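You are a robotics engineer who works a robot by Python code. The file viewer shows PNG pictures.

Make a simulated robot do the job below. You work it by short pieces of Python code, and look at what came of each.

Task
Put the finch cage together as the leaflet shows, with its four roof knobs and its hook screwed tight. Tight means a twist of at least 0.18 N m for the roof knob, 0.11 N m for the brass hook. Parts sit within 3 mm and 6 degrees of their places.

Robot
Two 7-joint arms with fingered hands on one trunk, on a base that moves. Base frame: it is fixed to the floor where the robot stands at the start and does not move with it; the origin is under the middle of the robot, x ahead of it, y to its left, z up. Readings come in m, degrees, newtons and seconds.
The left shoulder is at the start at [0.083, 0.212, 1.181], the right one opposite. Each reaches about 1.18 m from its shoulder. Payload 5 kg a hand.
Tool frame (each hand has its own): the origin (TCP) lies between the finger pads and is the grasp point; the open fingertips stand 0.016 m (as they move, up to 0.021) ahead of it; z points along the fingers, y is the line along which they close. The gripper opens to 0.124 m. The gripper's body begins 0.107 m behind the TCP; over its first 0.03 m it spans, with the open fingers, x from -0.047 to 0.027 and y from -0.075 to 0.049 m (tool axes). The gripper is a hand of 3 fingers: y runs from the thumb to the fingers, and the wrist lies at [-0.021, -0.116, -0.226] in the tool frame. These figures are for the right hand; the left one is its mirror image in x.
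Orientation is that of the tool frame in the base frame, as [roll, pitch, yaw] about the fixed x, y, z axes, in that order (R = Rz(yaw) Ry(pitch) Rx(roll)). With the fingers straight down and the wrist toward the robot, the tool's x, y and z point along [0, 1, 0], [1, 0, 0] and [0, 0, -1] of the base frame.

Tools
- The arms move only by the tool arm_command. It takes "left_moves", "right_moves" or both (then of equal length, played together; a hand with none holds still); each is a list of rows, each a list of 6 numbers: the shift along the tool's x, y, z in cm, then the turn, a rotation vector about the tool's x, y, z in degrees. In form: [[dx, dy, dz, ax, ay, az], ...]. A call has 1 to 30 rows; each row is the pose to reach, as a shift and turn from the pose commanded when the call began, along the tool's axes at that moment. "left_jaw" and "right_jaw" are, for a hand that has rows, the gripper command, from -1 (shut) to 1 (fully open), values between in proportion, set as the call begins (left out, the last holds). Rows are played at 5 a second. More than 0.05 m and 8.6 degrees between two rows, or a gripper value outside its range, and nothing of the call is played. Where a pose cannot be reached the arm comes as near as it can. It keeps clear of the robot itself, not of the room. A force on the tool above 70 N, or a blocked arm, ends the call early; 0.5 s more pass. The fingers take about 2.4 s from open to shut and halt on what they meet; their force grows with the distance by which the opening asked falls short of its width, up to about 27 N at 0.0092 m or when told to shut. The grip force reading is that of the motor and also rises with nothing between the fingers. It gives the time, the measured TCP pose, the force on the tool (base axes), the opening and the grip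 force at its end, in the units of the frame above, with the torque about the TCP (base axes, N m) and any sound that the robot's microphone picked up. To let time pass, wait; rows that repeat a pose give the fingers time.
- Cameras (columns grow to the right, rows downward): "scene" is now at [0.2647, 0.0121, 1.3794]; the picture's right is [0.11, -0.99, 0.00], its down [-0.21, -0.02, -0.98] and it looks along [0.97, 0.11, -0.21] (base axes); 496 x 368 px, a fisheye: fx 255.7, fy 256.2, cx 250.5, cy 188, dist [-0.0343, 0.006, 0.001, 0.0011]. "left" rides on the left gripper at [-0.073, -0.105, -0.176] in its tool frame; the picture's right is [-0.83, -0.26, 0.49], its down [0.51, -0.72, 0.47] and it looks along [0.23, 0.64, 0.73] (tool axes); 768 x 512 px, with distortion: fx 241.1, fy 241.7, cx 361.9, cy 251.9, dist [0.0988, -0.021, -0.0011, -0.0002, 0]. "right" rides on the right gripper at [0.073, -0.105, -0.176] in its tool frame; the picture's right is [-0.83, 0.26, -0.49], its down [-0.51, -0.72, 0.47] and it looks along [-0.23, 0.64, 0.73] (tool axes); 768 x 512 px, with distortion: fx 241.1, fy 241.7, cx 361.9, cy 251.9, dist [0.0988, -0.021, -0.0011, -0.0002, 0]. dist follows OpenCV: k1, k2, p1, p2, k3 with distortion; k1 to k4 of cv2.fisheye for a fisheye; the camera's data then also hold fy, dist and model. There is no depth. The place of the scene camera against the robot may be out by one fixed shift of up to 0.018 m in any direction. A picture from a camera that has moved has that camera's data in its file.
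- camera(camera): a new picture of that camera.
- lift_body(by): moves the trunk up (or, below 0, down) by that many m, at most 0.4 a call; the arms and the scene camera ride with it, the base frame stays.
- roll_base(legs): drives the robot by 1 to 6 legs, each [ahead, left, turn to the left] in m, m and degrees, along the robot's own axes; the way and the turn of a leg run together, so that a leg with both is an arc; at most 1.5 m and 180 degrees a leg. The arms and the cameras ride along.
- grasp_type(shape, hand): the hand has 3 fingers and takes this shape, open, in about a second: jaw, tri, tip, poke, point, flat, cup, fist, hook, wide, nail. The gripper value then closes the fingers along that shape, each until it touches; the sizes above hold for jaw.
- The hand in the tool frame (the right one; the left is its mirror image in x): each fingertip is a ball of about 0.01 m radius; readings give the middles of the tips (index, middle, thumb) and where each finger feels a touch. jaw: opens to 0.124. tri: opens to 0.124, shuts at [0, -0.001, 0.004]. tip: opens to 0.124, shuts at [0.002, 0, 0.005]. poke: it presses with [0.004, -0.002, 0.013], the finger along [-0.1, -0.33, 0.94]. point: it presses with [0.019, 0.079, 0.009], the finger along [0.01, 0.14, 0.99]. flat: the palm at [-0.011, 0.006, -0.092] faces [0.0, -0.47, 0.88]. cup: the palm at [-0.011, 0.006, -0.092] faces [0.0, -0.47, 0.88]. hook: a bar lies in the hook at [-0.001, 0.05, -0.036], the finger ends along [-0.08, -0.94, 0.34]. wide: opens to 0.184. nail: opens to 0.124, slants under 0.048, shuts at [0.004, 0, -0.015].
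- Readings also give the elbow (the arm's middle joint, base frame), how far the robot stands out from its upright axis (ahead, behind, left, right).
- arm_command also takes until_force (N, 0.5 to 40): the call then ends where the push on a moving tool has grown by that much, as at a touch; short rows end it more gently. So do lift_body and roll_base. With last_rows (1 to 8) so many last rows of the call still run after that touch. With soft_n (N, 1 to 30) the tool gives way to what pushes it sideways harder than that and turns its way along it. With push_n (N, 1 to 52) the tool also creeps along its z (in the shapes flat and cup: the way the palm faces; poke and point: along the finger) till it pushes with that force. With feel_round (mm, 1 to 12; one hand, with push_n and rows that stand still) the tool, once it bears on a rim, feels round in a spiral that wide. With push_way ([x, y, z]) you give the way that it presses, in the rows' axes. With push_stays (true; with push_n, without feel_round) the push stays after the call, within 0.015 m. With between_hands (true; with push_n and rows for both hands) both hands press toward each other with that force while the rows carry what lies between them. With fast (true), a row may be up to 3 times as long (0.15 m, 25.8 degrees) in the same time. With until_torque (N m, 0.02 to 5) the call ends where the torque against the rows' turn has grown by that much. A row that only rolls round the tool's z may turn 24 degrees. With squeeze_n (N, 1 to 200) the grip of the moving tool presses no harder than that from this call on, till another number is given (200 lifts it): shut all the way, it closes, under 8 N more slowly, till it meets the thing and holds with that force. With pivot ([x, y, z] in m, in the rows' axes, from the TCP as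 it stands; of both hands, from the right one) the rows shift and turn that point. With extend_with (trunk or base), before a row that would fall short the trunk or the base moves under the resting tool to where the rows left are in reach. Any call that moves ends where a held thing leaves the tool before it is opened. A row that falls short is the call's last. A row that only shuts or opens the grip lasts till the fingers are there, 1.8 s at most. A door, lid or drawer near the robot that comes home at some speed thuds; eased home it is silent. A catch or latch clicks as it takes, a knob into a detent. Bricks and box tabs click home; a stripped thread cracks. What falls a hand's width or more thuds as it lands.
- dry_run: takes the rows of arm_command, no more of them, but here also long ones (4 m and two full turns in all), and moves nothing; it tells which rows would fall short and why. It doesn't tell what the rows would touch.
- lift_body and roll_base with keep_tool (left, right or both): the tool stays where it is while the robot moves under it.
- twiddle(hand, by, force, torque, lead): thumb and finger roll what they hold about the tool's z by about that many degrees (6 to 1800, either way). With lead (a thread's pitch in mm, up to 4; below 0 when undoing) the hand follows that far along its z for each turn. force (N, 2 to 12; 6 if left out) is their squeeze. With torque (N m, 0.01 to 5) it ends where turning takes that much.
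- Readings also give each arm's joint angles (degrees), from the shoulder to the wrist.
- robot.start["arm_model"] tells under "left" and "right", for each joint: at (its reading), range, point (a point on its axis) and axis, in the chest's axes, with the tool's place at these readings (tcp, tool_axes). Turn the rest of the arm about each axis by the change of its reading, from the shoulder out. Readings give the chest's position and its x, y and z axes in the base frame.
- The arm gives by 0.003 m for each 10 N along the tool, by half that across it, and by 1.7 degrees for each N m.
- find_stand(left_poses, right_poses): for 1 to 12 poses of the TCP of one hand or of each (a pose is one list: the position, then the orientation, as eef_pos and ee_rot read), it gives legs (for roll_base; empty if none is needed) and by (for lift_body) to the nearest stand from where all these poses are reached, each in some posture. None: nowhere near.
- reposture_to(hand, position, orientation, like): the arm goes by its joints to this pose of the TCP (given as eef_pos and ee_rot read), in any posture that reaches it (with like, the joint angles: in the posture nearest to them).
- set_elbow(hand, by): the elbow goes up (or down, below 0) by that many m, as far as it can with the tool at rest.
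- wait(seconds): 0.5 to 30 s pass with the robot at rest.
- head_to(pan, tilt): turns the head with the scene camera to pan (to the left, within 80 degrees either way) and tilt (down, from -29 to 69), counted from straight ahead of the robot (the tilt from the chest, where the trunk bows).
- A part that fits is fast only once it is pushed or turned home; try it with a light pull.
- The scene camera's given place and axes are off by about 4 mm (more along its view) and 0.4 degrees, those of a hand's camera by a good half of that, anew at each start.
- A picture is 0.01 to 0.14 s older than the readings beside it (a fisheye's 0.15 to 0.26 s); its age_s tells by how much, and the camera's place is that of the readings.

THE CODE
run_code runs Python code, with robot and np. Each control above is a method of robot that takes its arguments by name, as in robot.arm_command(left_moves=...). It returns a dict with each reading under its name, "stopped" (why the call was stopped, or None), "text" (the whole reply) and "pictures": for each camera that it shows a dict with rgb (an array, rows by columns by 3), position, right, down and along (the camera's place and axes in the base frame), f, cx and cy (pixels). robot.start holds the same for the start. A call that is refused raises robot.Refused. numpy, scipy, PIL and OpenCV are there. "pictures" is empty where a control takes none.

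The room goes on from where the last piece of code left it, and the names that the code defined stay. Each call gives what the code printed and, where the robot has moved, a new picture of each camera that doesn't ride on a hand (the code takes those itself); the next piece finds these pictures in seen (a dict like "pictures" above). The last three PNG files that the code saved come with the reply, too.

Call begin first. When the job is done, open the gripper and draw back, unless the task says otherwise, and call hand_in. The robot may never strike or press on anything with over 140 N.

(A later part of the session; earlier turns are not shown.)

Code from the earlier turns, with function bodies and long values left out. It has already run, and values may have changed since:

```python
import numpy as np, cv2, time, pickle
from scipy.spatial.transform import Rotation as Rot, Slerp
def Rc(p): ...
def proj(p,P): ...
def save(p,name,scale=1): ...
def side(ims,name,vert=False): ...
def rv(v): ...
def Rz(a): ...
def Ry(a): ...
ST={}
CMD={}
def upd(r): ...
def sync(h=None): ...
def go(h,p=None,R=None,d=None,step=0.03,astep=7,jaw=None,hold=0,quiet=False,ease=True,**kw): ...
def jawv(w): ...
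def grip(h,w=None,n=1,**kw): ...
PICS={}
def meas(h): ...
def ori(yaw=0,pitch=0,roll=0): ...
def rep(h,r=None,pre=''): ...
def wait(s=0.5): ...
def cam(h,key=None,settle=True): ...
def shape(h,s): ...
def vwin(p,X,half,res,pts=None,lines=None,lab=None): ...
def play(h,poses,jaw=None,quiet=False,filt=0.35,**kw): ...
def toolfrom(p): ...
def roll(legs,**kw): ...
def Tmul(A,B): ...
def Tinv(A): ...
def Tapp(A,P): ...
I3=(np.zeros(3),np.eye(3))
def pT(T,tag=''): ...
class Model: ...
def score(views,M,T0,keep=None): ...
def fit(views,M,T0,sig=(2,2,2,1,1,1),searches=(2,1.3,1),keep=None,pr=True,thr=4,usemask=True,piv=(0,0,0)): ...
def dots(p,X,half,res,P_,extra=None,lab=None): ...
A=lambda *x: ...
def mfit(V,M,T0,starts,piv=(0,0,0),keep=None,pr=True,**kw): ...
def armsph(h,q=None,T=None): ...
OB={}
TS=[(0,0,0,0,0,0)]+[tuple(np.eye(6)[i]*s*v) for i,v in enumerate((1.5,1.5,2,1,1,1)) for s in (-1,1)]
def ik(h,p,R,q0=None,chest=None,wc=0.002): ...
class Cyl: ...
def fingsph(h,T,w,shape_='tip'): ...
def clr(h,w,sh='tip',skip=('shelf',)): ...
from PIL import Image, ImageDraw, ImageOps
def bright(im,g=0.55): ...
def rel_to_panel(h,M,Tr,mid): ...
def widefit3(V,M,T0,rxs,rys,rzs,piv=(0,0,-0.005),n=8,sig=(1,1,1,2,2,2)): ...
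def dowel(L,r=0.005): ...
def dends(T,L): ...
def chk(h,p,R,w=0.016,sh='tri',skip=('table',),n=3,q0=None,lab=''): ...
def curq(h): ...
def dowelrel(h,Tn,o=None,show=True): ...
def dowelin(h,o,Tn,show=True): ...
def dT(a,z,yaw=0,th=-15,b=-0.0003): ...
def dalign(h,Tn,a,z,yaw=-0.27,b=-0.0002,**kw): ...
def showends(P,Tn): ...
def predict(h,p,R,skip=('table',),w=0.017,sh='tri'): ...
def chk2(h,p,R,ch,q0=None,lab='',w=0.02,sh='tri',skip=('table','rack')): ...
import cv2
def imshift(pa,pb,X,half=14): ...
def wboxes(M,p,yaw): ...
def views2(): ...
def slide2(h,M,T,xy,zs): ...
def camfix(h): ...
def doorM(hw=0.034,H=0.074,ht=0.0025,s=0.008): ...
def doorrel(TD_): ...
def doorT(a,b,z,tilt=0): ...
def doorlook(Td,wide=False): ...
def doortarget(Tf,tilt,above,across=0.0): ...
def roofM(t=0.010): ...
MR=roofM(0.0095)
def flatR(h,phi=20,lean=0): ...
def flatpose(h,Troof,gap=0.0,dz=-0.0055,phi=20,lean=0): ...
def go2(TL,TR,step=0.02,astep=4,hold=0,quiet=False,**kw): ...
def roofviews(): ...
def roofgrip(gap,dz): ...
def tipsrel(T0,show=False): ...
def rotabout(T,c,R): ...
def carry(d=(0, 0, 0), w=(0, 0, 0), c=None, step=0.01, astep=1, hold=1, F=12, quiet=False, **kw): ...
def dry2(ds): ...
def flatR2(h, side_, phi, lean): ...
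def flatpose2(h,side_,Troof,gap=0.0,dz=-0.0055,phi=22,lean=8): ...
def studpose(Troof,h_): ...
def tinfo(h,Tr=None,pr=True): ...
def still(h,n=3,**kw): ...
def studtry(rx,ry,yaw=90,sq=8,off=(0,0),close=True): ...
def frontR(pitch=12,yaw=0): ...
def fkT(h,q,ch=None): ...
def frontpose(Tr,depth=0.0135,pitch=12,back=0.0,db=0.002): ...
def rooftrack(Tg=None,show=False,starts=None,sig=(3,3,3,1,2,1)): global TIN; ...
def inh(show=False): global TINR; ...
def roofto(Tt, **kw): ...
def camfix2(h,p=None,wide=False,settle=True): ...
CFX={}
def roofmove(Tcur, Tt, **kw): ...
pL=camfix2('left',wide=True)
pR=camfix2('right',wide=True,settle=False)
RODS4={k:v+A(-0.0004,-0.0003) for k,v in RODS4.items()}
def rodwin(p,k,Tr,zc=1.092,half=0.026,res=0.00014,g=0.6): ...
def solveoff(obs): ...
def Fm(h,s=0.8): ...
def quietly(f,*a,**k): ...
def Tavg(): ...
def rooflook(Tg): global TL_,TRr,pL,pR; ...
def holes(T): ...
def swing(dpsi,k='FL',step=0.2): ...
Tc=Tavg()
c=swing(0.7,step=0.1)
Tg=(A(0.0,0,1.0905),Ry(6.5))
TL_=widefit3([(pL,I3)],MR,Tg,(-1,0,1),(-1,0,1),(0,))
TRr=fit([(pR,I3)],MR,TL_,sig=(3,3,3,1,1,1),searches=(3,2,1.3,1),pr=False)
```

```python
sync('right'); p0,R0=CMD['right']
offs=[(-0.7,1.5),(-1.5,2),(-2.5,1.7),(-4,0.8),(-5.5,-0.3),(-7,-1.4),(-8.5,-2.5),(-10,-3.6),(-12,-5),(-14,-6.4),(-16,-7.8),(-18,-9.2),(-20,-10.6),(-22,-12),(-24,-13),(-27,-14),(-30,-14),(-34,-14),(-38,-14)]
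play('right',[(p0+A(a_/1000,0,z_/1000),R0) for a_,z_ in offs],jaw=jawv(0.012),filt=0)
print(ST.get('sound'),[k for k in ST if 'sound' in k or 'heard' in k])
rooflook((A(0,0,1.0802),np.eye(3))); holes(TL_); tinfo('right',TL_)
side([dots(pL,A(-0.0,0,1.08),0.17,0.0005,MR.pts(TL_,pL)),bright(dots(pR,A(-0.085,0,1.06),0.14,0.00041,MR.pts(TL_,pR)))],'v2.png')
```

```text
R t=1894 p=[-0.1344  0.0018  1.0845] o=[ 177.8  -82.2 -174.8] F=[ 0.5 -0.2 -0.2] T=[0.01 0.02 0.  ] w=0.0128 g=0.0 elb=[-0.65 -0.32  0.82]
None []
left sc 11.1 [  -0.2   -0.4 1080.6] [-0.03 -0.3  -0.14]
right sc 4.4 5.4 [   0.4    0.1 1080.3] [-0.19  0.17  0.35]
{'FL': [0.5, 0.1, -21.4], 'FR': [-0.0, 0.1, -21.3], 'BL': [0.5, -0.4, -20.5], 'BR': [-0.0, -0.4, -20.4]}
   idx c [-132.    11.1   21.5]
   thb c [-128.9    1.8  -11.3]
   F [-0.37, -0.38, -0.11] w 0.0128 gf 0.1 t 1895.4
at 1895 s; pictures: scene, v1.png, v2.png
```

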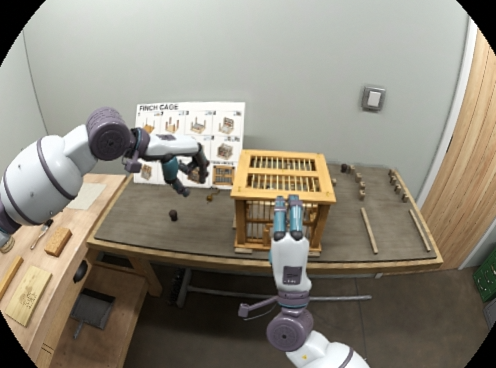

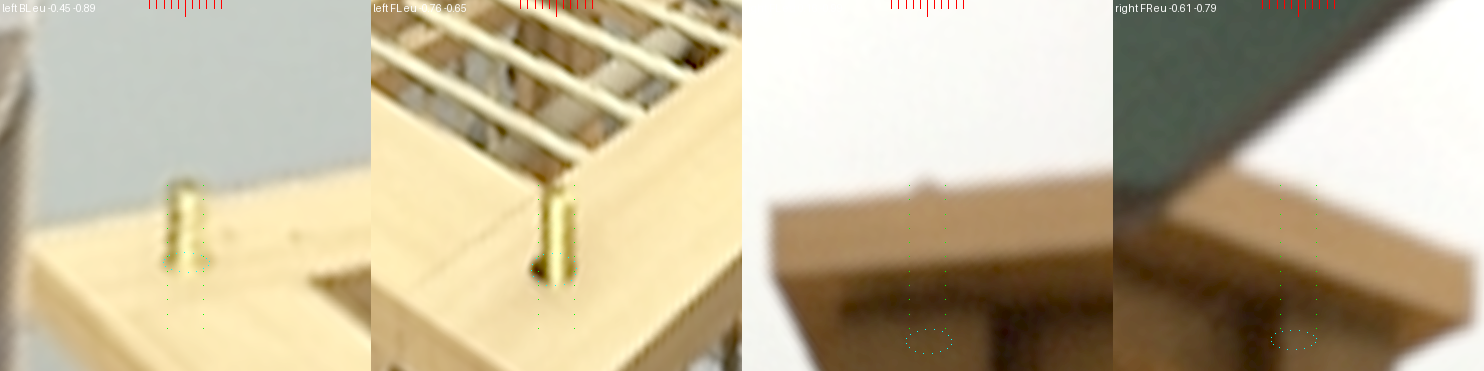

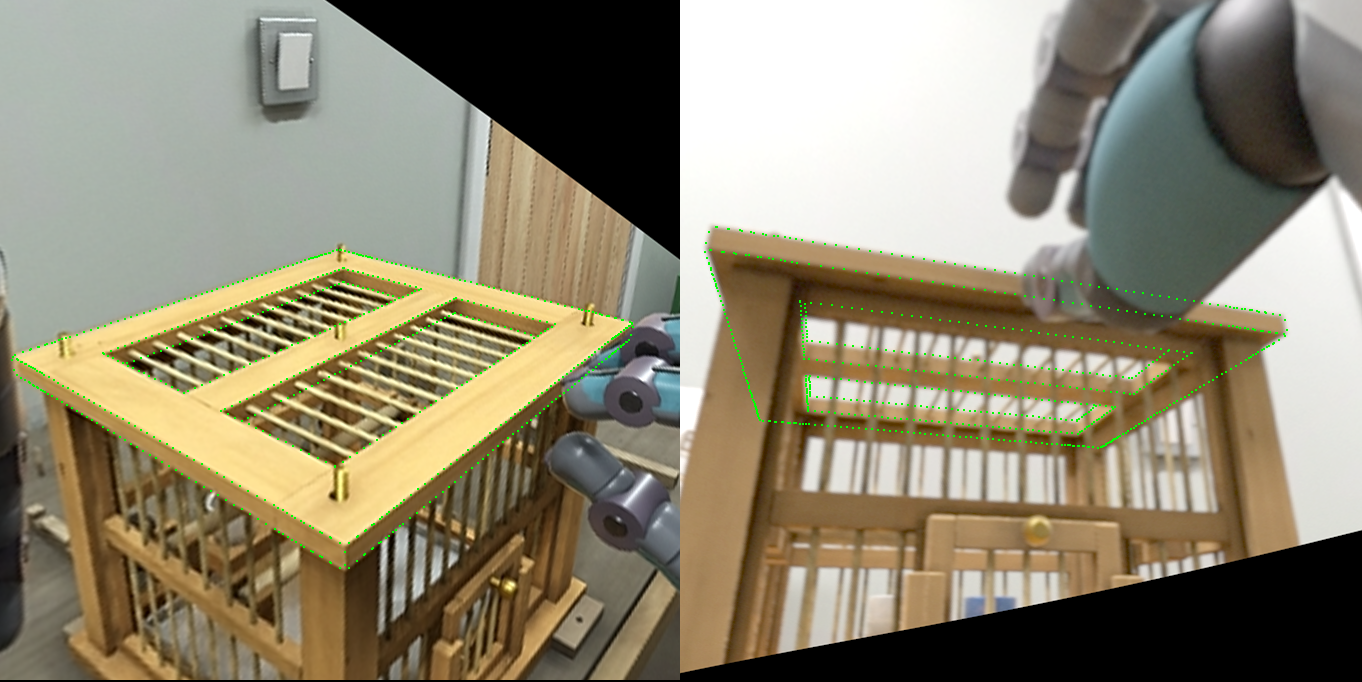

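```python
TROOF=(A(-0.0002,-0.0003,1.0804),np.eye(3))
OB.pop('roofnow'); OB['roof']=((-0.104,-0.119,1.07),(0.104,0.119,1.081)); OB['stud']=((-0.004,-0.004,1.08),(0.004,0.004,1.091))
go('right',d=A(-0.06,0,0),step=0.015,quiet=True)
go('right',A(-0.19,-0.05,1.07),frontR(-15,0),step=0.02,astep=5); print(curq('right'),clr('right',0.012,'tri',skip=()))
pR=cam('right'); im,_=vwin(pR,A(-0.09,0,0.98),0.14,0.0003); bright(im,0.7).save('v1.png')
```

```text
R t=1899 p=[-0.1915 -0.0496  1.071 ] o=[ -0.4 -75.    0.7] F=[ 0.6 -0.5 -0.2] T=[0.   0.01 0.01] w=0.0128 g=0.0 elb=[-0.77 -0.29  0.83]
[  8.3  13.3 -28.5 139.  -77.4 -30.9  67.6] [(0.068, 42, 'roof'), (0.068, 52, 'roof'), (0.07, 41, 'roof')]
at 1900 s; pictures: scene, v1.png
```

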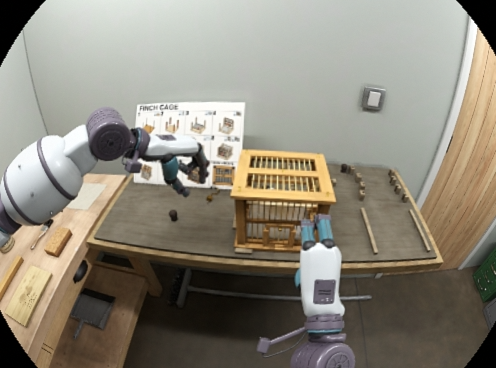

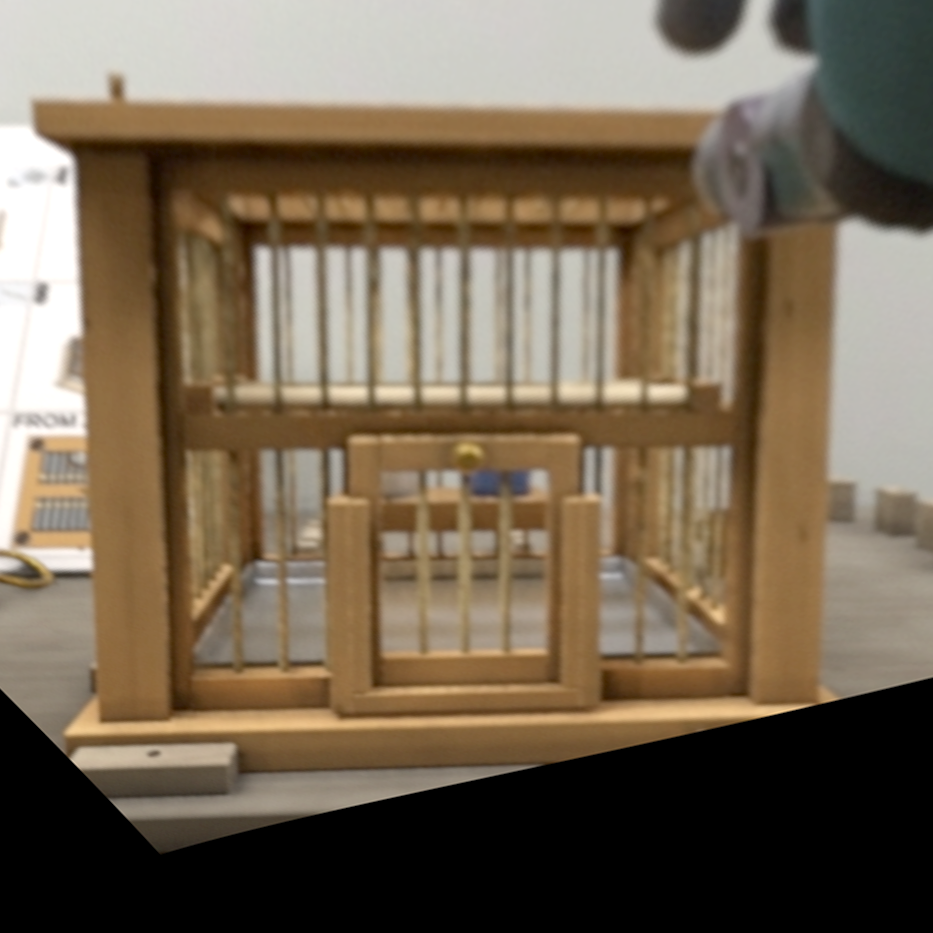

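```python
go('right',A(-0.17,-0.26,1.13),ori(0,65),step=0.025,astep=5); print(curq('right'))
r=upd(robot.lift_body(by=0.06)); wait(0.5); sync()
r=upd(robot.set_elbow(hand='right',by=0.2)); sync(); print(curq('right'))
go('right',A(0.0,-0.33,1.12),ori(20,15),step=0.025,astep=5); print(curq('right'),clr('right',0.012,'tri',skip=()))
shape('right','tip'); grip('right',0.04,quiet=True)
rep('left'); print(curq('left'))
```

```text
!! off by [-0.0118  0.14   -0.0392] 7.2 time: 1901.5
left_eef_pos: [0.7005, 0.1775, 1.0742]
left_ee_rot: [168.0, 0.1, 57.3]
left_wrist_force: [0.8, -0.4, 0.2]
left_ft_torque: [-0.03, -0.01, 0.0]
left_gripper_width: 0.0292
left_grip_force: 0.1
left_shape: tip
left_fingertips: [[-0.0017, 0.0253, 0.0051], [0.0129, -0.0046, -0.057], [-0.0004,
R t=1902 p=[-0.1818 -0.12    1.0908] o=[ -0.7 -72.2   0.9] F=[ 0.2 -0.8 -0.8] T=[ 0.05 -0.02  0.  ] w=0.0129 g=0.0 elb=[-0.75 -0.37  0.84] STOP:off |right hand out of reach, approached as far as the arm can: row 5 (row 5: joint 4 at its end (1 is at the shoulder); short by 0.025 m and 1.0 degrees)
[ 10.1  22.6 -21.5 143.7 -59.7 -35.4  61.5]
[ 39.2  53.3 -64.9 139.5 -62.2 -74.1  88.8]
R t=1911 p=[-0.0009 -0.3309  1.1208] o=[ -0.1 -14.7  19.9] F=[ 0.2 -0.4  0.4] T=[ 0.01  0.01 -0.01] w=0.0129 g=0.0 elb=[-0.53 -0.64  1.29]
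[ 81.5  69.7 -69.8 106.6  64.9 -43.2  23.4] [(0.185, 39, 'roof'), (0.186, 40, 'roof'), (0.187, 41, 'roof')]
R t=1913 p=[-0.0009 -0.3305  1.1212] o=[ -0.1 -14.7  19.9] F=[-0.4 -0.  -0.6] T=[ 0.02  0.03 -0.02] w=0.1111 g=0.0 elb=[-0.53 -0.64  1.29]
L t=1915 p=[-0.0618  0.2149  1.1353] o=[ -0.2 -12.2 -40.2] F=[-0.4  0.9  0.1] T=[ 0.04 -0.01  0.01] w=0.0292 g=0.1 elb=[-0.49  0.61  1.18]
[ 60.1  54.7 -38.6 113.5  69.7 -62.6   4.8]
at 1916 s; pictures: scene
```

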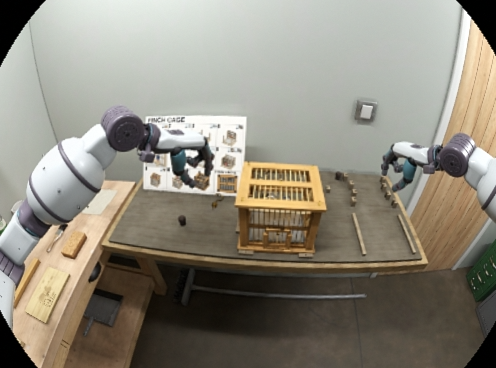

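```python
def G_(h,*a,**k):
    r=go(h,*a,**k)
    assert not r['stopped'], 'stopped: '+str(r['stopped'])[:100]
    return r
roll([[0.10,0,0]])
q=chk('left',A(0.02,0.39,0.97),ori(0,30),0.03,'tip',skip=(),q0=curq('left'))
q=chk('left',A(0.08,0.39,0.97),ori(0,58),0.03,'tip',skip=(),q0=q)
G_('left',A(0.02,0.37,1.06),ori(-10,20),step=0.025)
G_('left',A(0.02,0.39,0.97),ori(0,30),step=0.02,hold=1)
PICS['k4a']=cam('left')
im,_=vwin(PICS['k4a'],A(-0.01,0.32,0.905),0.04,0.00015); 
save(PICS['k4a'],'v2.png',1.5); im.save('v1.png')
```

```text
base [0.145, -0.1011, 7.5]
L t=1918 p=[0.0389 0.2158 1.1345] o=[ -0.2 -12.2 -40.2] F=[-0.1  0.   0.2] T=[ 0.06 -0.02 -0.03] w=0.0292 g=0.1 elb=[-0.39  0.6   1.18]
R t=1918 p=[ 0.0997 -0.3312  1.1223] o=[ -0.2 -14.7  19.8] F=[0.4 0.  0.7] T=[-0.02  0.03 -0.03] w=0.0411 g=0.0 elb=[-0.43 -0.63  1.29]
 left [ 24.  67. -31. 119.   1. -41.  70.] err 0.0001 marg 25 arm [(0.127, 11, 'table'), (0.155, 2, 'table')] fing [(0.052, 9, 'table'), (0.054, 8, 'table')]
 left [ 10.  35.  -6. 106. -44. -14.  77.] err 0.0001 marg 38 arm [(0.046, 0, 'table'), (0.059, 8, 'table')] fing [(0.04, 6, 'table'), (0.042, 7, 'table')]
L t=1921 p=[0.0208 0.3709 1.0622] o=[ -0.1 -20.1  -9.9] F=[ 0.1  0.3 -0.2] T=[ 0.03  0.02 -0.02] w=0.0292 g=0.0 elb=[-0.53  0.67  1.2 ]
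L t=1923 p=[0.0176 0.3913 0.9688] o=[ -0.1 -29.7  -0.4] F=[-0.3  1.  -1.1] T=[0.   0.01 0.  ] w=0.0292 g=0.1 elb=[-0.58  0.64  1.11]
at 1923 s; pictures: scene, v2.png, v1.png
```

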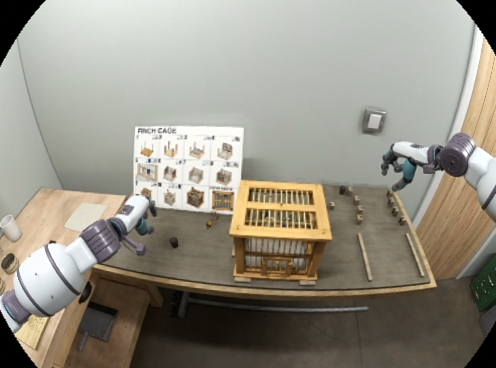

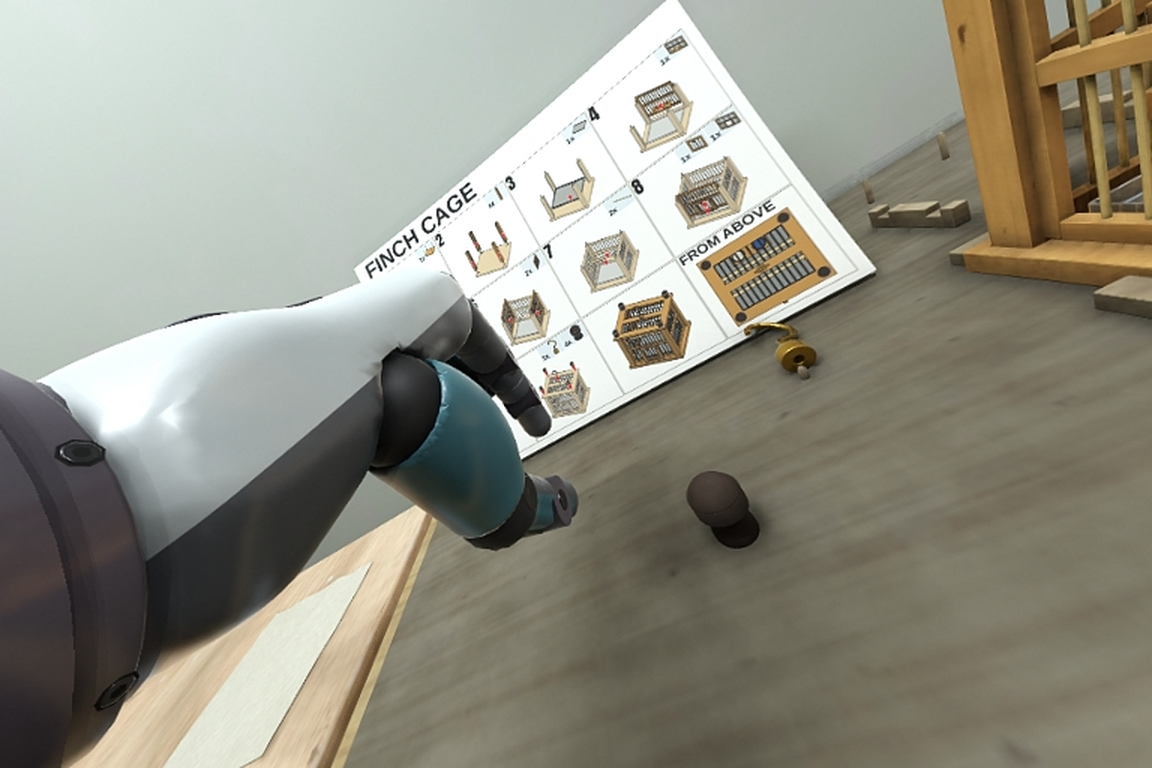

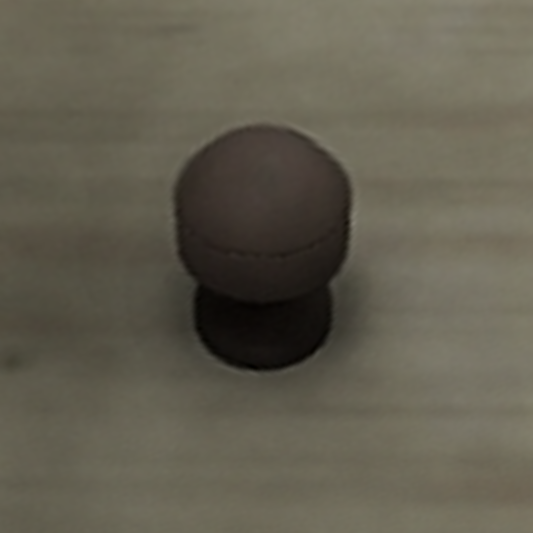

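```python
G_('left',A(0.08,0.39,0.975),ori(0,56),step=0.02,astep=4,hold=1)
PICS['k4b']=cam('left'); p=PICS['k4b']; print(p['position'])
def planewin(p,c,half,res,g=0.6,grid=0.005,lab=None,hz=None):
    c=np.array(c,float); d=c-p['position']; d[2]=0; d/=np.linalg.norm(d); eu=np.cross(d,A(0,0,1))
    n=int(2*half/res); us=(np.arange(n)-n/2+0.5)*res
    P=c+us[None,:,None]*eu+(-us)[:,None,None]*A(0,0,1)
    uv=proj(p,P.reshape(-1,3)).reshape(n,n,2).astype(np.float32)
    img=cv2.remap(p['rgb'],uv[...,0],uv[...,1],cv2.INTER_CUBIC).astype(float)
    img=(np.clip(img/max(np.percentile(img,97),1),0,1)**g*255).astype(np.uint8)
    im=Image.fromarray(img); dr=ImageDraw.Draw(im)
    k=int(half/grid)
    for i in range(-k,k+1):
        for j in range(-k,k+1):
            x,y=n/2+i*grid/res,n/2-j*grid/res; dr.ellipse([x-1,y-1,x+1,y+1],fill=(255,0,255) if (i or j) else (0,255,255))
    dr.text((2,2),(lab or '')+' eu %.2f %.2f'%(eu[0],eu[1]),fill=(255,0,0))
    return im
side([planewin(p,(-0.01,0.32,0.91),0.03,0.0001),planewin(PICS['k4a'],(-0.01,0.32,0.91),0.03,0.0001)],'v1.png')
save(p,'v2.png',1.5)
```

```text
L t=1926 p=[0.0782 0.3879 0.9753] o=[  0.2 -55.9  -0.3] F=[-0.2 -0.2  0.3] T=[-0.01  0.   -0.03] w=0.0292 g=0.0 elb=[-0.61  0.49  0.96]
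[-0.124   0.3154  0.9864]
at 1926 s; pictures: scene, v1.png, v2.png
```

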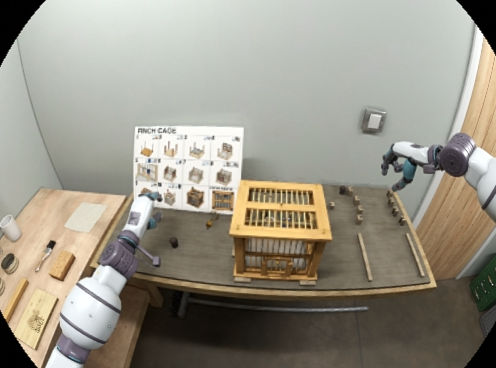

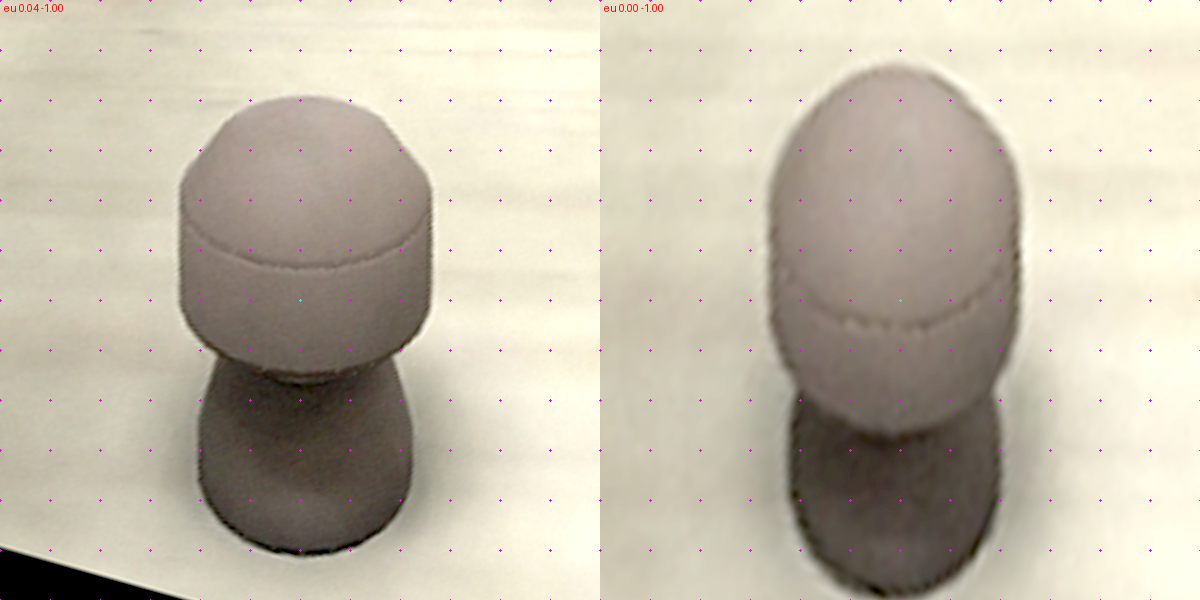

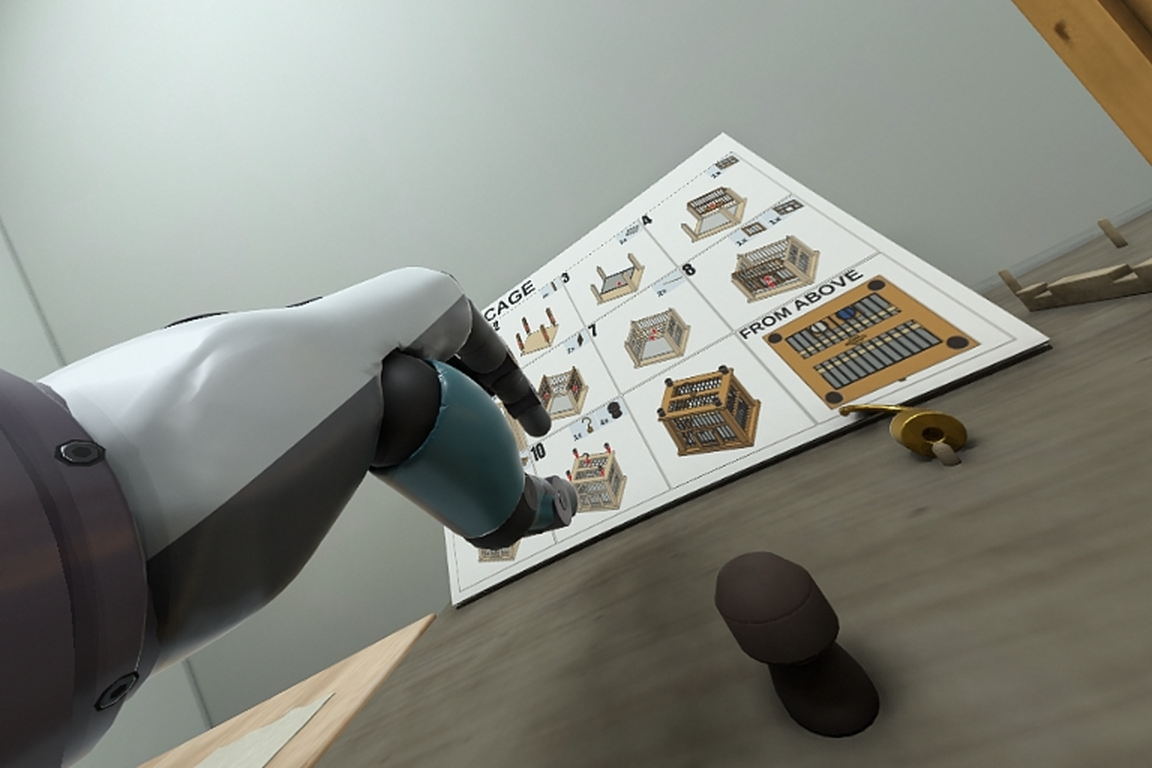

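```python
class Rev:
    # solid of revolution about z: silhouettes of smooth profile points + rims, with self-occlusion test
    def __init__(s,prof,smooth,rims,ds=0.001):
        s.prof=np.array(prof,float); s.S=[]; s.rims=rims
        for i in smooth:
            a,b=s.prof[i],s.prof[i+1]; L=np.linalg.norm(b-a); t=(b-a)/L
            for u in (np.arange(max(1,int(round(L/ds))))+0.5)/max(1,int(round(L/ds))): s.S.append((*(a+(b-a)*u),t[0],t[1]))
        s.S=np.array(s.S)
    def inside(s,X):
        r=np.hypot(X[...,0],X[...,1]); z=X[...,2]
        return (z>s.prof[0,1]+2e-4)&(z<s.prof[-1,1]-2e-4)&(r<np.interp(z,s.prof[:,1],s.prof[:,0])-2.5e-4)
    def visible(s,T,p):
        v=Tapp(Tinv(T),p['position']); rho=np.hypot(v[0],v[1]); az=np.arctan2(v[1],v[0]); P=[];D=[]
        for r,z,tr_,tz in s.S:
            nr,nz=tz,-tr_
            if abs(nr)<1e-6: continue
            c=(r*nr-nz*(v[2]-z))/(nr*rho)
            if abs(c)<0.999:
                for sg in (-1,1):
                    t=az+sg*np.arccos(c); P.append((r*np.cos(t),r*np.sin(t),z))
                    D.append((tr_*np.cos(t),tr_*np.sin(t),tz) if abs(c)<0.7 else (-np.sin(t),np.cos(t),0))
        for r,z in s.rims:
            for t in np.arange(0,2*np.pi,0.0015/r): P.append((r*np.cos(t),r*np.sin(t),z)); D.append((-np.sin(t),np.cos(t),0))
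        s.P=np.array(P); s.D=np.array(D)
        d=v-s.P; d/=np.linalg.norm(d,axis=1)[:,None]
        X=s.P[:,None,:]+d[:,None,:]*np.arange(0.0008,0.05,0.0008)[None,:,None]
        return ~s.inside(X).any(1)
    def pts(s,T,p):
        v=s.visible(T,p); return Tapp(T,s.P[v])
dome=[(0.014*np.cos(t),0.0205+0.014*np.sin(t)) for t in np.radians(np.arange(30,91,4))]
prof=[(0.01065,0),(0.01065,0.0025),(0.0085,0.008),(0.007,0.012),(0.008,0.015),(0.0125,0.0175),(0.0125,0.0272)]+dome
MK=Rev(prof,[0,1,5]+list(range(7,len(prof)-1)),[(0.01065,0),(0.0125,0.0175)])
V=[(PICS['k4a'],I3),(PICS['k4b'],I3)]
TK4=mfit(V,MK,(A(-0.01,0.32,0.894),np.eye(3)),TS[:7],sig=(3,3,3,.01,.01,.01),piv=(0,0,0.02)); pT(TK4)
side([dots(p,TK4[0]+A(0,0,0.017),0.028,0.0001,MK.pts(TK4,p)) for p,_ in V],'v1.png')
```

```text
score 11.12 fit n [(86, 86), (76, 104)] med px 0.26 d [-0.13 -0.02  0.14] [ 0.  0. -0.]
 [-11.5 320.3 895.3] [ 0.  0. -0.]
at 1926 s; pictures: v1.png
```

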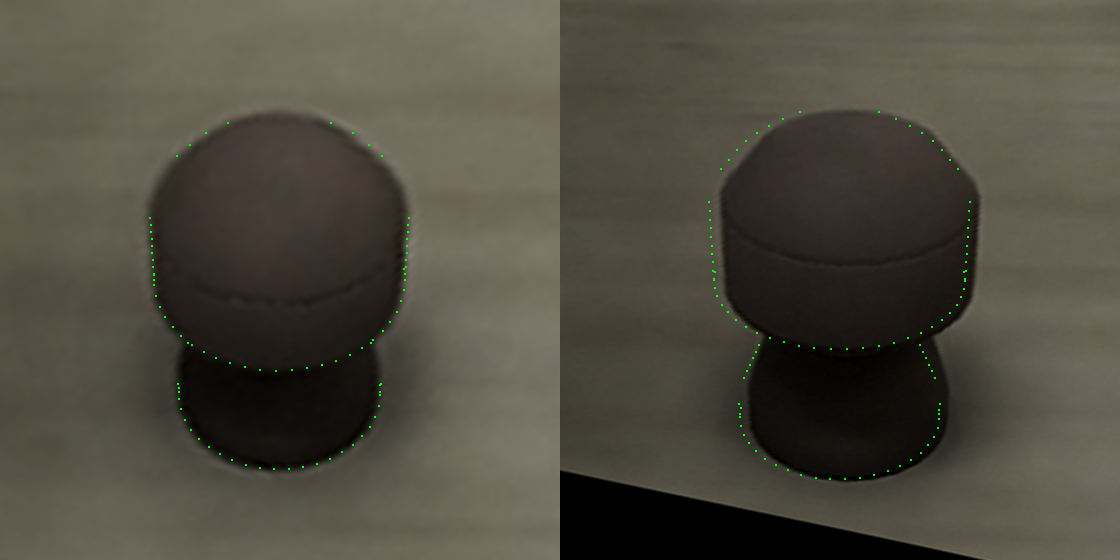

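```python
G_('left',A(0.0,0.35,1.02),ori(-20,20),step=0.02,astep=5,quiet=True)
RK=ori(-30,0)
grip('left',0.040,quiet=True)
def padmid(h):
    r=robot.wait(seconds=0.5); upd(r); ft=np.array(r[h+'_fingertips']); return 0.5*(ft[0]+ft[2])
K4=A(-0.0105,0.320,0.894)
G_('left',K4+A(0,0,0.075),RK,step=0.02,astep=5,hold=1)
print(padmid('left'),curq('left'))
def knoblook(h,Tg,sig=(2,2,1,.01,.01,.01),show=True,p=None):
    p=p if p is not None else cam(h)
    T_=mfit([(p,I3)],MK,Tg,TS[:5],sig=sig,piv=(0,0,0.02),pr=False)
    if show: side([bright(dots(p,Tapp(T_,(0,0,0.017)),0.035,0.00014,MK.pts(T_,p)))],'v1.png')
    return T_,p
T_,p=knoblook('left',(K4,np.eye(3)),sig=(2,2,0.2,.01,.01,.01)); pT(T_)
```

```text
L t=1931 p=[-0.0093  0.3181  0.9693] o=[  0.1  -0.1 -29.6] F=[ 0.5 -0.3  0.1] T=[0.   0.01 0.01] w=0.0394 g=0.0 elb=[-0.46  0.66  1.21]
[-0.0009 -0.0011  0.0046] [ 55.4  66.2 -52.8 112.2  63.4 -53.3  12.9]
 [ -8.7 319.5 894. ] [ 0. -0. -0.]
at 1933 s; pictures: scene, v1.png
```

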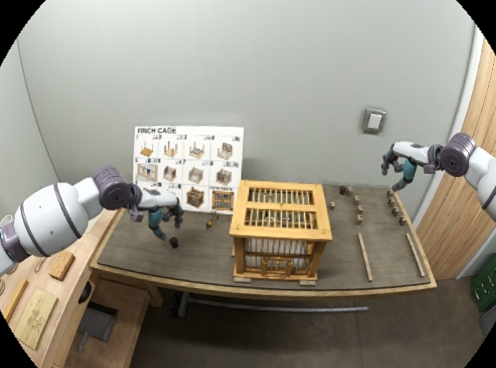

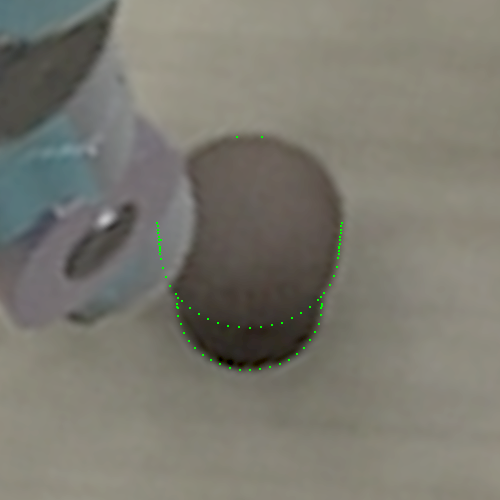

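```python
PM={'left':A(-0.001,-0.001,0.004),'right':A(0.001,-0.001,0.004)}
K4=A(-0.0092,0.3195,0.894)
pg=K4+A(0,0,0.0228)-RK@PM['left']
G_('left',pg+A(0,0,0.015),RK,step=0.008,quiet=True)
G_('left',pg,RK,step=0.004,hold=1,until_force=3)
T_,p=knoblook('left',(K4,np.eye(3)),sig=(2,2,0.2,.01,.01,.01)); pT(T_)
tinfo('left',T_);
```

```text
L t=1936 p=[-0.0074  0.3189  0.9215] o=[  0.2  -0.1 -30.2] F=[0.6 0.3 0.1] T=[-0.03  0.   -0.01] w=0.0394 g=0.2 elb=[-0.46  0.65  1.19]
 [ -8.7 318.9 894. ] [ 0. -0. -0.]
   idx c [ 25.4 -15.4  23. ]
   thb c [-26.   15.1  22.9]
   F [0.14, 0.33, 0.04] w 0.0394 gf 0.0 t 1937.2
at 1937 s; pictures: scene, v1.png
```

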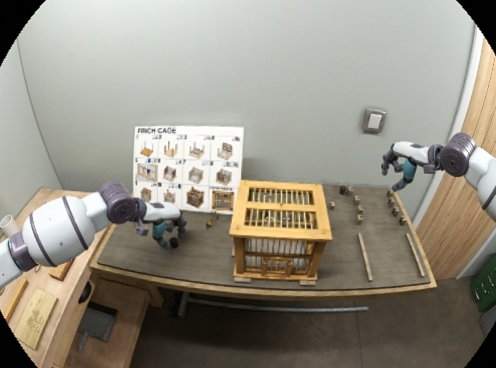

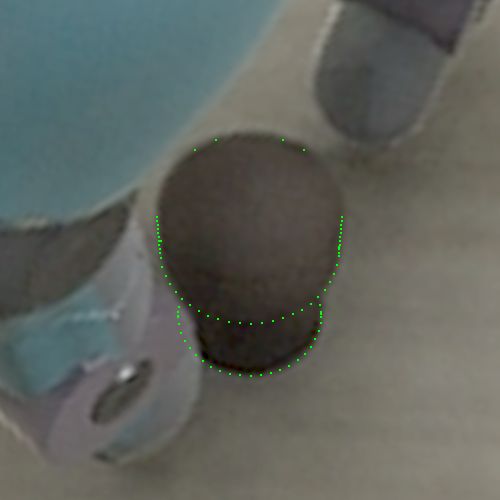

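```python
grip('left',None,n=3,squeeze_n=4,quiet=True); tinfo('left',T_)
grip('left',None,n=2,squeeze_n=9,quiet=True); tinfo('left',T_)
TKin=Tmul(Tinv(meas('left')),T_)
G_('left',d=A(0,0,0.012),step=0.002,ease=False,quiet=True); F,Tq,r=Fm('left'); print(np.round(F,2))
G_('left',d=A(0,0,0.04),step=0.006,hold=1)
Tg=Tmul(meas('left'),TKin); T_,p=knoblook('left',Tg,sig=(1,1,0.3,2,2,.01),show=False); pT(T_); pT(Tg); tinfo('left',T_)
side([bright(dots(p,Tapp(T_,(0,0,0.0)),0.06,0.0002,MK.pts(T_,p)))],'v1.png')
```

```text
idx c [ 18.7 -12.2  22.3] touch-c [-7.   4.7 -0.1] |8.4|
   thb c [-16.4  10.8  23.3] touch-c [ 6.2 -5.6  0.4] |8.4|
   F [-0.08, -0.14, 0.21] w 0.0215 gf 4.1 t 1939.4
   idx c [ 18.5 -11.8  23. ] touch-c [-6.9  3.5 -1.3] |7.8|
   thb c [-16.4  10.7  24.2] touch-c [ 7.4 -5.7 -0.6] |9.4|
   F [-0.01, -0.4, -0.01] w 0.0215 gf 9.2 t 1940.7
[-0.27 -0.22 -0.05]
L t=1945 p=[-0.007   0.3186  0.9728] o=[  0.2  -0.1 -30.2] F=[-0.4 -0.7 -0.3] T=[-0.01  0.    0.  ] w=0.0212 g=8.6 elb=[-0.46  0.65  1.21] |left_touch: [[-0.0017, 0.0139, 0.005], None, [-0.0008, -0.012, 0.0039]]
 [ -9.4 318.7 945.3] [ 0.19 -0.24 -0.  ]
 [ -8.2 318.5 945.3] [ 0. -0. -0.]
   idx c [ 19.8 -12.1  23. ] touch-c [-5.9  3.8 -0.7] |7.0|
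   thb c [-15.5   9.2  24.1] touch-c [ 6.7 -4.4 -0.7] |8.0|
   F [-0.34, 0.05, -0.06] w 0.0212 gf 8.5 t 1946.3
at 1946 s; pictures: scene, v1.png
```

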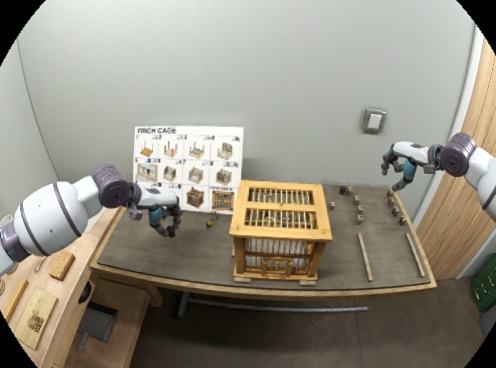

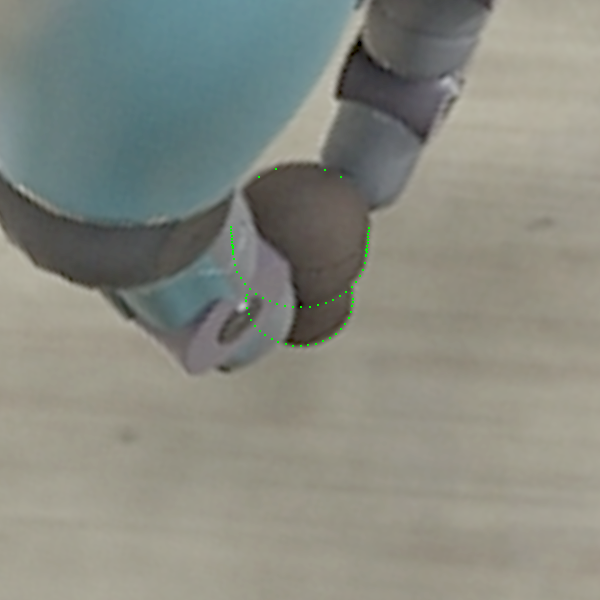

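```python
TKin=Tmul(Tinv(meas('left')),(0.5*(T_[0]+Tg[0]),np.eye(3)))
def knobpose(h,foot,R): return np.array(foot)-R@TKin[0]
G_('left',A(-0.01,0.30,1.15),RK,step=0.012,quiet=True)
G_('left',knobpose('left',A(*RODS4['FL'],1.107),RK),RK,step=0.012,hold=1); print(curq('left'))
CAMT={'left':A(-0.073,-0.105,-0.176),'right':A(0.073,-0.105,-0.176)}
def campose(h,c,R): return np.array(c)-R@CAMT[h]
for yaw,pit,c in ((45,55,(-0.11,-0.08,1.175)),(45,45,(-0.11,-0.08,1.2)),(35,50,(-0.13,-0.06,1.18))):
    R=ori(yaw,pit); p=campose('right',c,R); print(np.round(p,3)); chk('right',p,R,0.04,'tip',skip=(),q0=curq('right'))
def armgap(TL=None,TR=None,qL=None,qR=None):
    SL=armsph('left',qL,TL if TL is not None else meas('left'))+fingsph('left',TL if TL is not None else meas('left'),0.03,'tip')
    SR=armsph('right',qR,TR if TR is not None else meas('right'))+fingsph('right',TR if TR is not None else meas('right'),0.04,'tip')
    return min(np.linalg.norm(np.array(a[0])-np.array(b[0]))-a[1]-b[1] for a in SL for b in SR)
R=ori(45,50); p=campose('right',(-0.11,-0.08,1.185),R); q=ik('right',p,R,curq('right')); print(p,armgap(TR=(p,R),qR=q[0]))
```

```text
L t=1954 p=[-0.0816  0.1004  1.1343] o=[ -0.1   0.2 -30.1] F=[-0.3  0.3  0.1] T=[ 0.01 -0.   -0.03] w=0.0212 g=8.7 elb=[-0.32  0.56  1.2 ] |left_touch: [[-0.002, 0.0137, 0.0046], None, [-0.0011, -0.0119, 0.0044]]
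[ 72.2  48.2 -54.3 129.8  57.4 -83.7  40.3]
[0.086 0.013 1.16 ]
 right [ 55.  44. -51. 113.  25. -15.  35.] err 0.0000 marg 31 arm [(0.065, 8, 'rodFR'), (0.07, 0, 'rodFR')] fing [(0.04, 6, 'roof'), (0.041, 7, 'roof')]
[0.082 0.009 1.15 ]
 right [ 60.  45. -53. 113.  39. -25.  26.] err 0.0000 marg 31 arm [(0.091, 8, 'rodFR'), (0.095, 11, 'roof')] fing [(0.035, 8, 'roof'), (0.035, 9, 'roof')]
[ 0.078 -0.004  1.147]
 right [ 52.  43. -48. 118.  11. -30.  46.] err 0.0000 marg 26 arm [(0.07, 0, 'rodFR'), (0.073, 0, 'roof')] fing [(0.03, 6, 'roof'), (0.031, 7, 'roof')]
[0.0847 0.0114 1.1523] 0.10113822127944111
at 1957 s; pictures: scene
```

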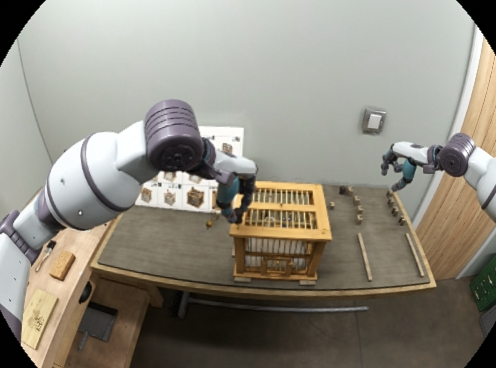

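```python
G_('right',A(0.1,-0.25,1.18),ori(35,35),step=0.025,astep=5,quiet=True)
G_('right',A(0.082,-0.005,1.16),ori(45,45),step=0.025,astep=5,hold=1); print(curq('right'),clr('right',0.04,skip=()))
MRR=Model([((-0.103,-0.118,-0.01),(-0.073,0.118,0)),((0.073,-0.118,-0.01),(0.103,0.118,0)),((-0.103,-0.118,-0.01),(0.103,-0.088,0)),((-0.103,0.088,-0.01),(0.103,0.118,0)),((-0.012,-0.1,-0.01),(0.012,0.1,0))],ds=0.004)
def camroof(h,settle=True,wide=True):
    p=cam(h,None,settle); T0=Tmul(CFX.get('r'+h,I3),TROOF)
    T_=mfit([(p,I3)],MRR,T0,TS if wide else TS[:1],sig=(2,2,2,.3,.3,.3),pr=False)
    D=Tmul(T_,Tinv(TROOF)); CFX['r'+h]=D; p['sc']=score([(p,I3)],MRR,T_); p['D']=D
    Ti=Tinv(D); R=Ti[1]@Rc(p); p['position']=Tapp(Ti,p['position']); p['right'],p['down'],p['along']=R.T
    return p
def rodpts(k,z0=1.0815,z1=1.0925,p=None):
    c=A(*RODS4[k],1.09); d=c-p['position']; d[2]=0; d/=np.linalg.norm(d); eu=np.cross(d,A(0,0,1))
    return np.array([A(*RODS4[k],z)+s*0.0025*eu for z in np.arange(z0,z1+1e-4,0.002) for s in (-1,1)]+[A(*RODS4[k],z1)+0.0025*A(np.cos(t),np.sin(t),0) for t in np.linspace(0,6.28,10)])
def knobrod(h,k,Tg=None,wide=True,sig=(2,2,1,2,2,.01)):
    global pL,pR
    pL=camroof('left',wide=wide); pR=camroof('right',False,wide=wide); ph=pL if h=='left' else pR
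    Tg=Tg if Tg is not None else Tmul(toolfrom(ph),TKin)
    V=[(pL,I3),(pR,I3)]
    T_=mfit(V,MK,Tg,TS[:7],sig=sig,piv=(0,0,0.02),pr=False)
    print('sc %.1f %.1f'%(pL['sc'],pR['sc']),'foot-rod',np.round((T_[0]-A(*RODS4[k],1.0925))*1000,2),'tilt',np.round(Rot.from_matrix(T_[1]).as_rotvec(degrees=True)[:2],1),'pred',np.round((Tg[0]-A(*RODS4[k],1.0925))*1000,1))
    side([bright(dots(p,A(*RODS4[k],1.105),0.04,0.00014,np.vstack([MK.pts(T_,p),rodpts(k,p=p),MRR.pts(TROOF,p)]))) for p in (pL,pR)],'v1.png')
    return T_
T_=knobrod('left','FL')
```

```text
R t=1962 p=[ 0.081  -0.0052  1.1611] o=[ -0.1 -45.   45.2] F=[-0.2 -0.3 -0.6] T=[ 0.01 -0.   -0.01] w=0.0411 g=0.0 elb=[-0.34 -0.54  1.16]
[ 64.6  48.4 -57.4 114.   38.3 -22.5  29.9] [(0.046, 32, 'roof'), (0.047, 30, 'roof'), (0.047, 31, 'roof')]
sc 9.8 7.1 foot-rod [ 0.07  0.38 14.46] tilt [0.6 3.5] pred [ 0.1  1.2 15.2]
at 1963 s; pictures: scene, v1.png
```

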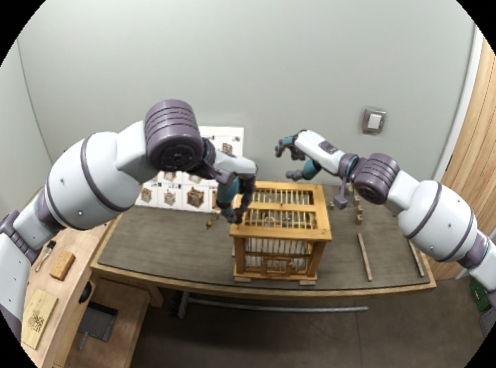

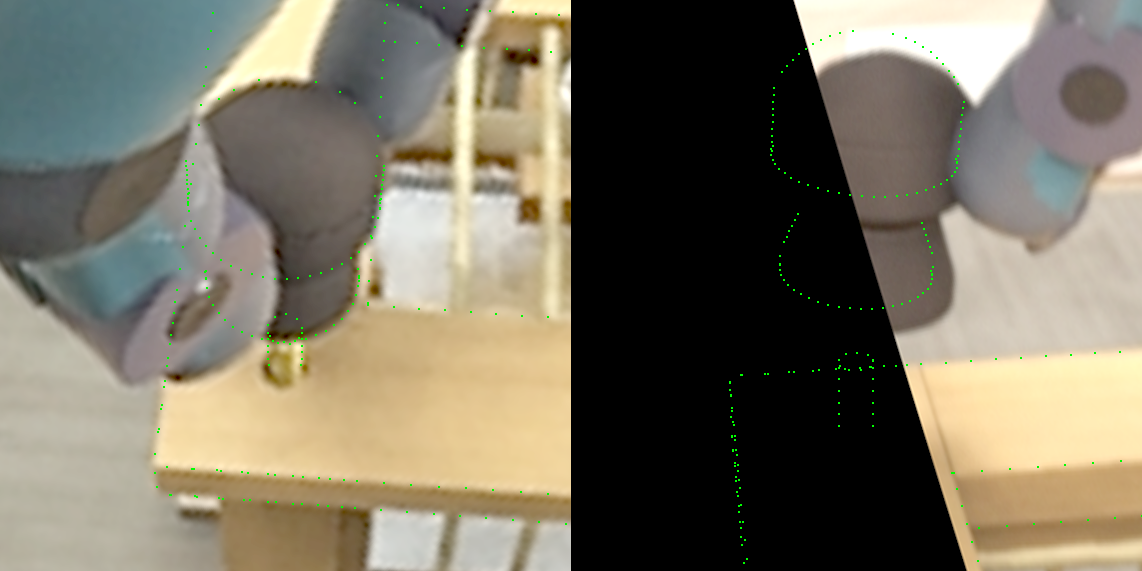

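```python
R=ori(65,42); p=campose('right',(-0.10,-0.125,1.205),R); q=chk('right',p,R,0.04,'tip',skip=(),q0=curq('right')); print(p,armgap(TR=(p,R),qR=q))
G_('right',p,R,step=0.02,astep=4,hold=1)
T_=knobrod('left','FL',Tg=(A(*RODS4['FL'],1.1045)+A(0.002,0,0),np.eye(3)))
```

```text
right [ 60.  43. -48. 107.  94. -32. -30.] err 0.0002 marg 37 arm [(0.094, 11, 'roof'), (0.098, 8, 'rodFR')] fing [(0.031, 8, 'roof'), (0.031, 9, 'roof')]
[0.0489 0.0216 1.1445] 0.07675540683885317
R t=1966 p=[0.0468 0.0211 1.1432] o=[  0.  -42.2  65. ] F=[-0.1 -0.2 -0.3] T=[ 0.02  0.02 -0.03] w=0.0411 g=0.0 elb=[-0.27 -0.52  1.43]
sc 9.3 6.7 foot-rod [ 2.54  0.45 11.63] tilt [2.3 2.3] pred [ 2.  0. 12.]
at 1967 s; pictures: scene, v1.png
```

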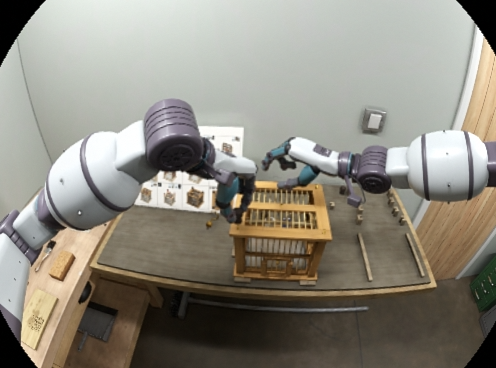

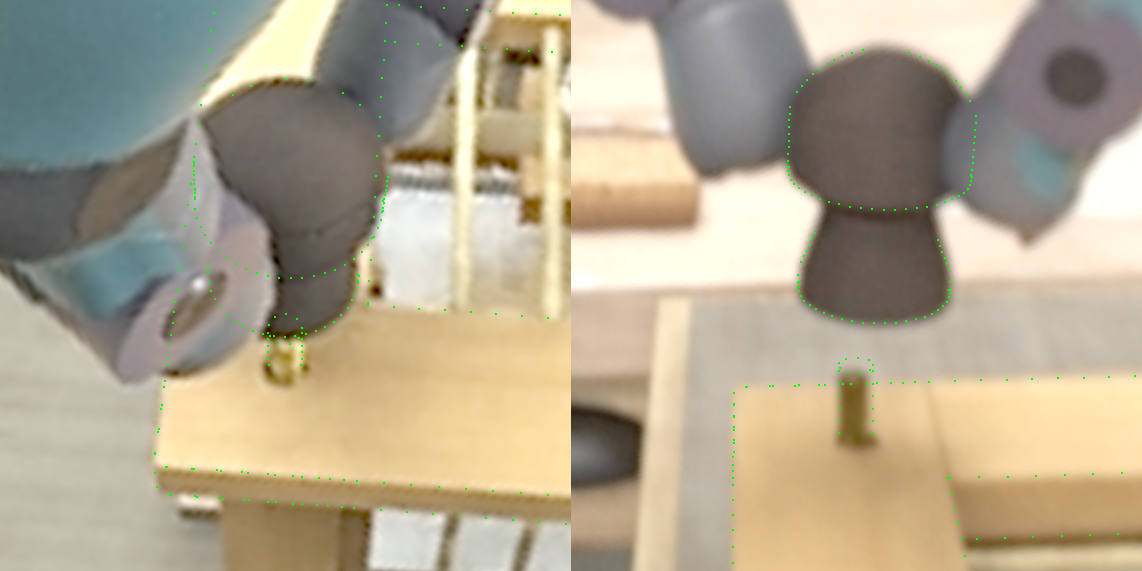

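```python
ZT=1.0912
def movek(h,Tc,foot,gain=0.6,**kw):
    w=Rot.from_matrix(Tc[1]).as_rotvec(degrees=True); w[2]=0
    Th=rotabout(CMD[h],Tc[0],rv(-gain*w)); return go(h,Th[0]+np.array(foot)-Tc[0],Th[1],**kw)
TKin=Tmul(Tinv(toolfrom(pL)),T_)
movek('left',T_,A(RODS4['FL'][0]-0.0003,RODS4['FL'][1],ZT+0.003),step=0.002,astep=0.5,hold=2,filt=0)
T_=knobrod('left','FL',wide=False)
```

```text
L t=1969 p=[-0.0848  0.1006  1.126 ] o=[ -0.8  -1.4 -30.2] F=[-0.5 -0.4  0.2] T=[0.01 0.02 0.  ] w=0.0222 g=8.8 elb=[-0.33  0.57  1.2 ] |left_mean force: [-0.38, -0.09, -0.04] |left_touch: [[-0.0021, 0.0126, 0.005], None, [-0.0012, -0.0122, 0.0037]]
sc 9.6 6.6 foot-rod [-0.13  0.3   3.43] tilt [1.7 1. ] pred [-0.1  0.3  3.1]
at 1969 s; pictures: scene, v1.png
```

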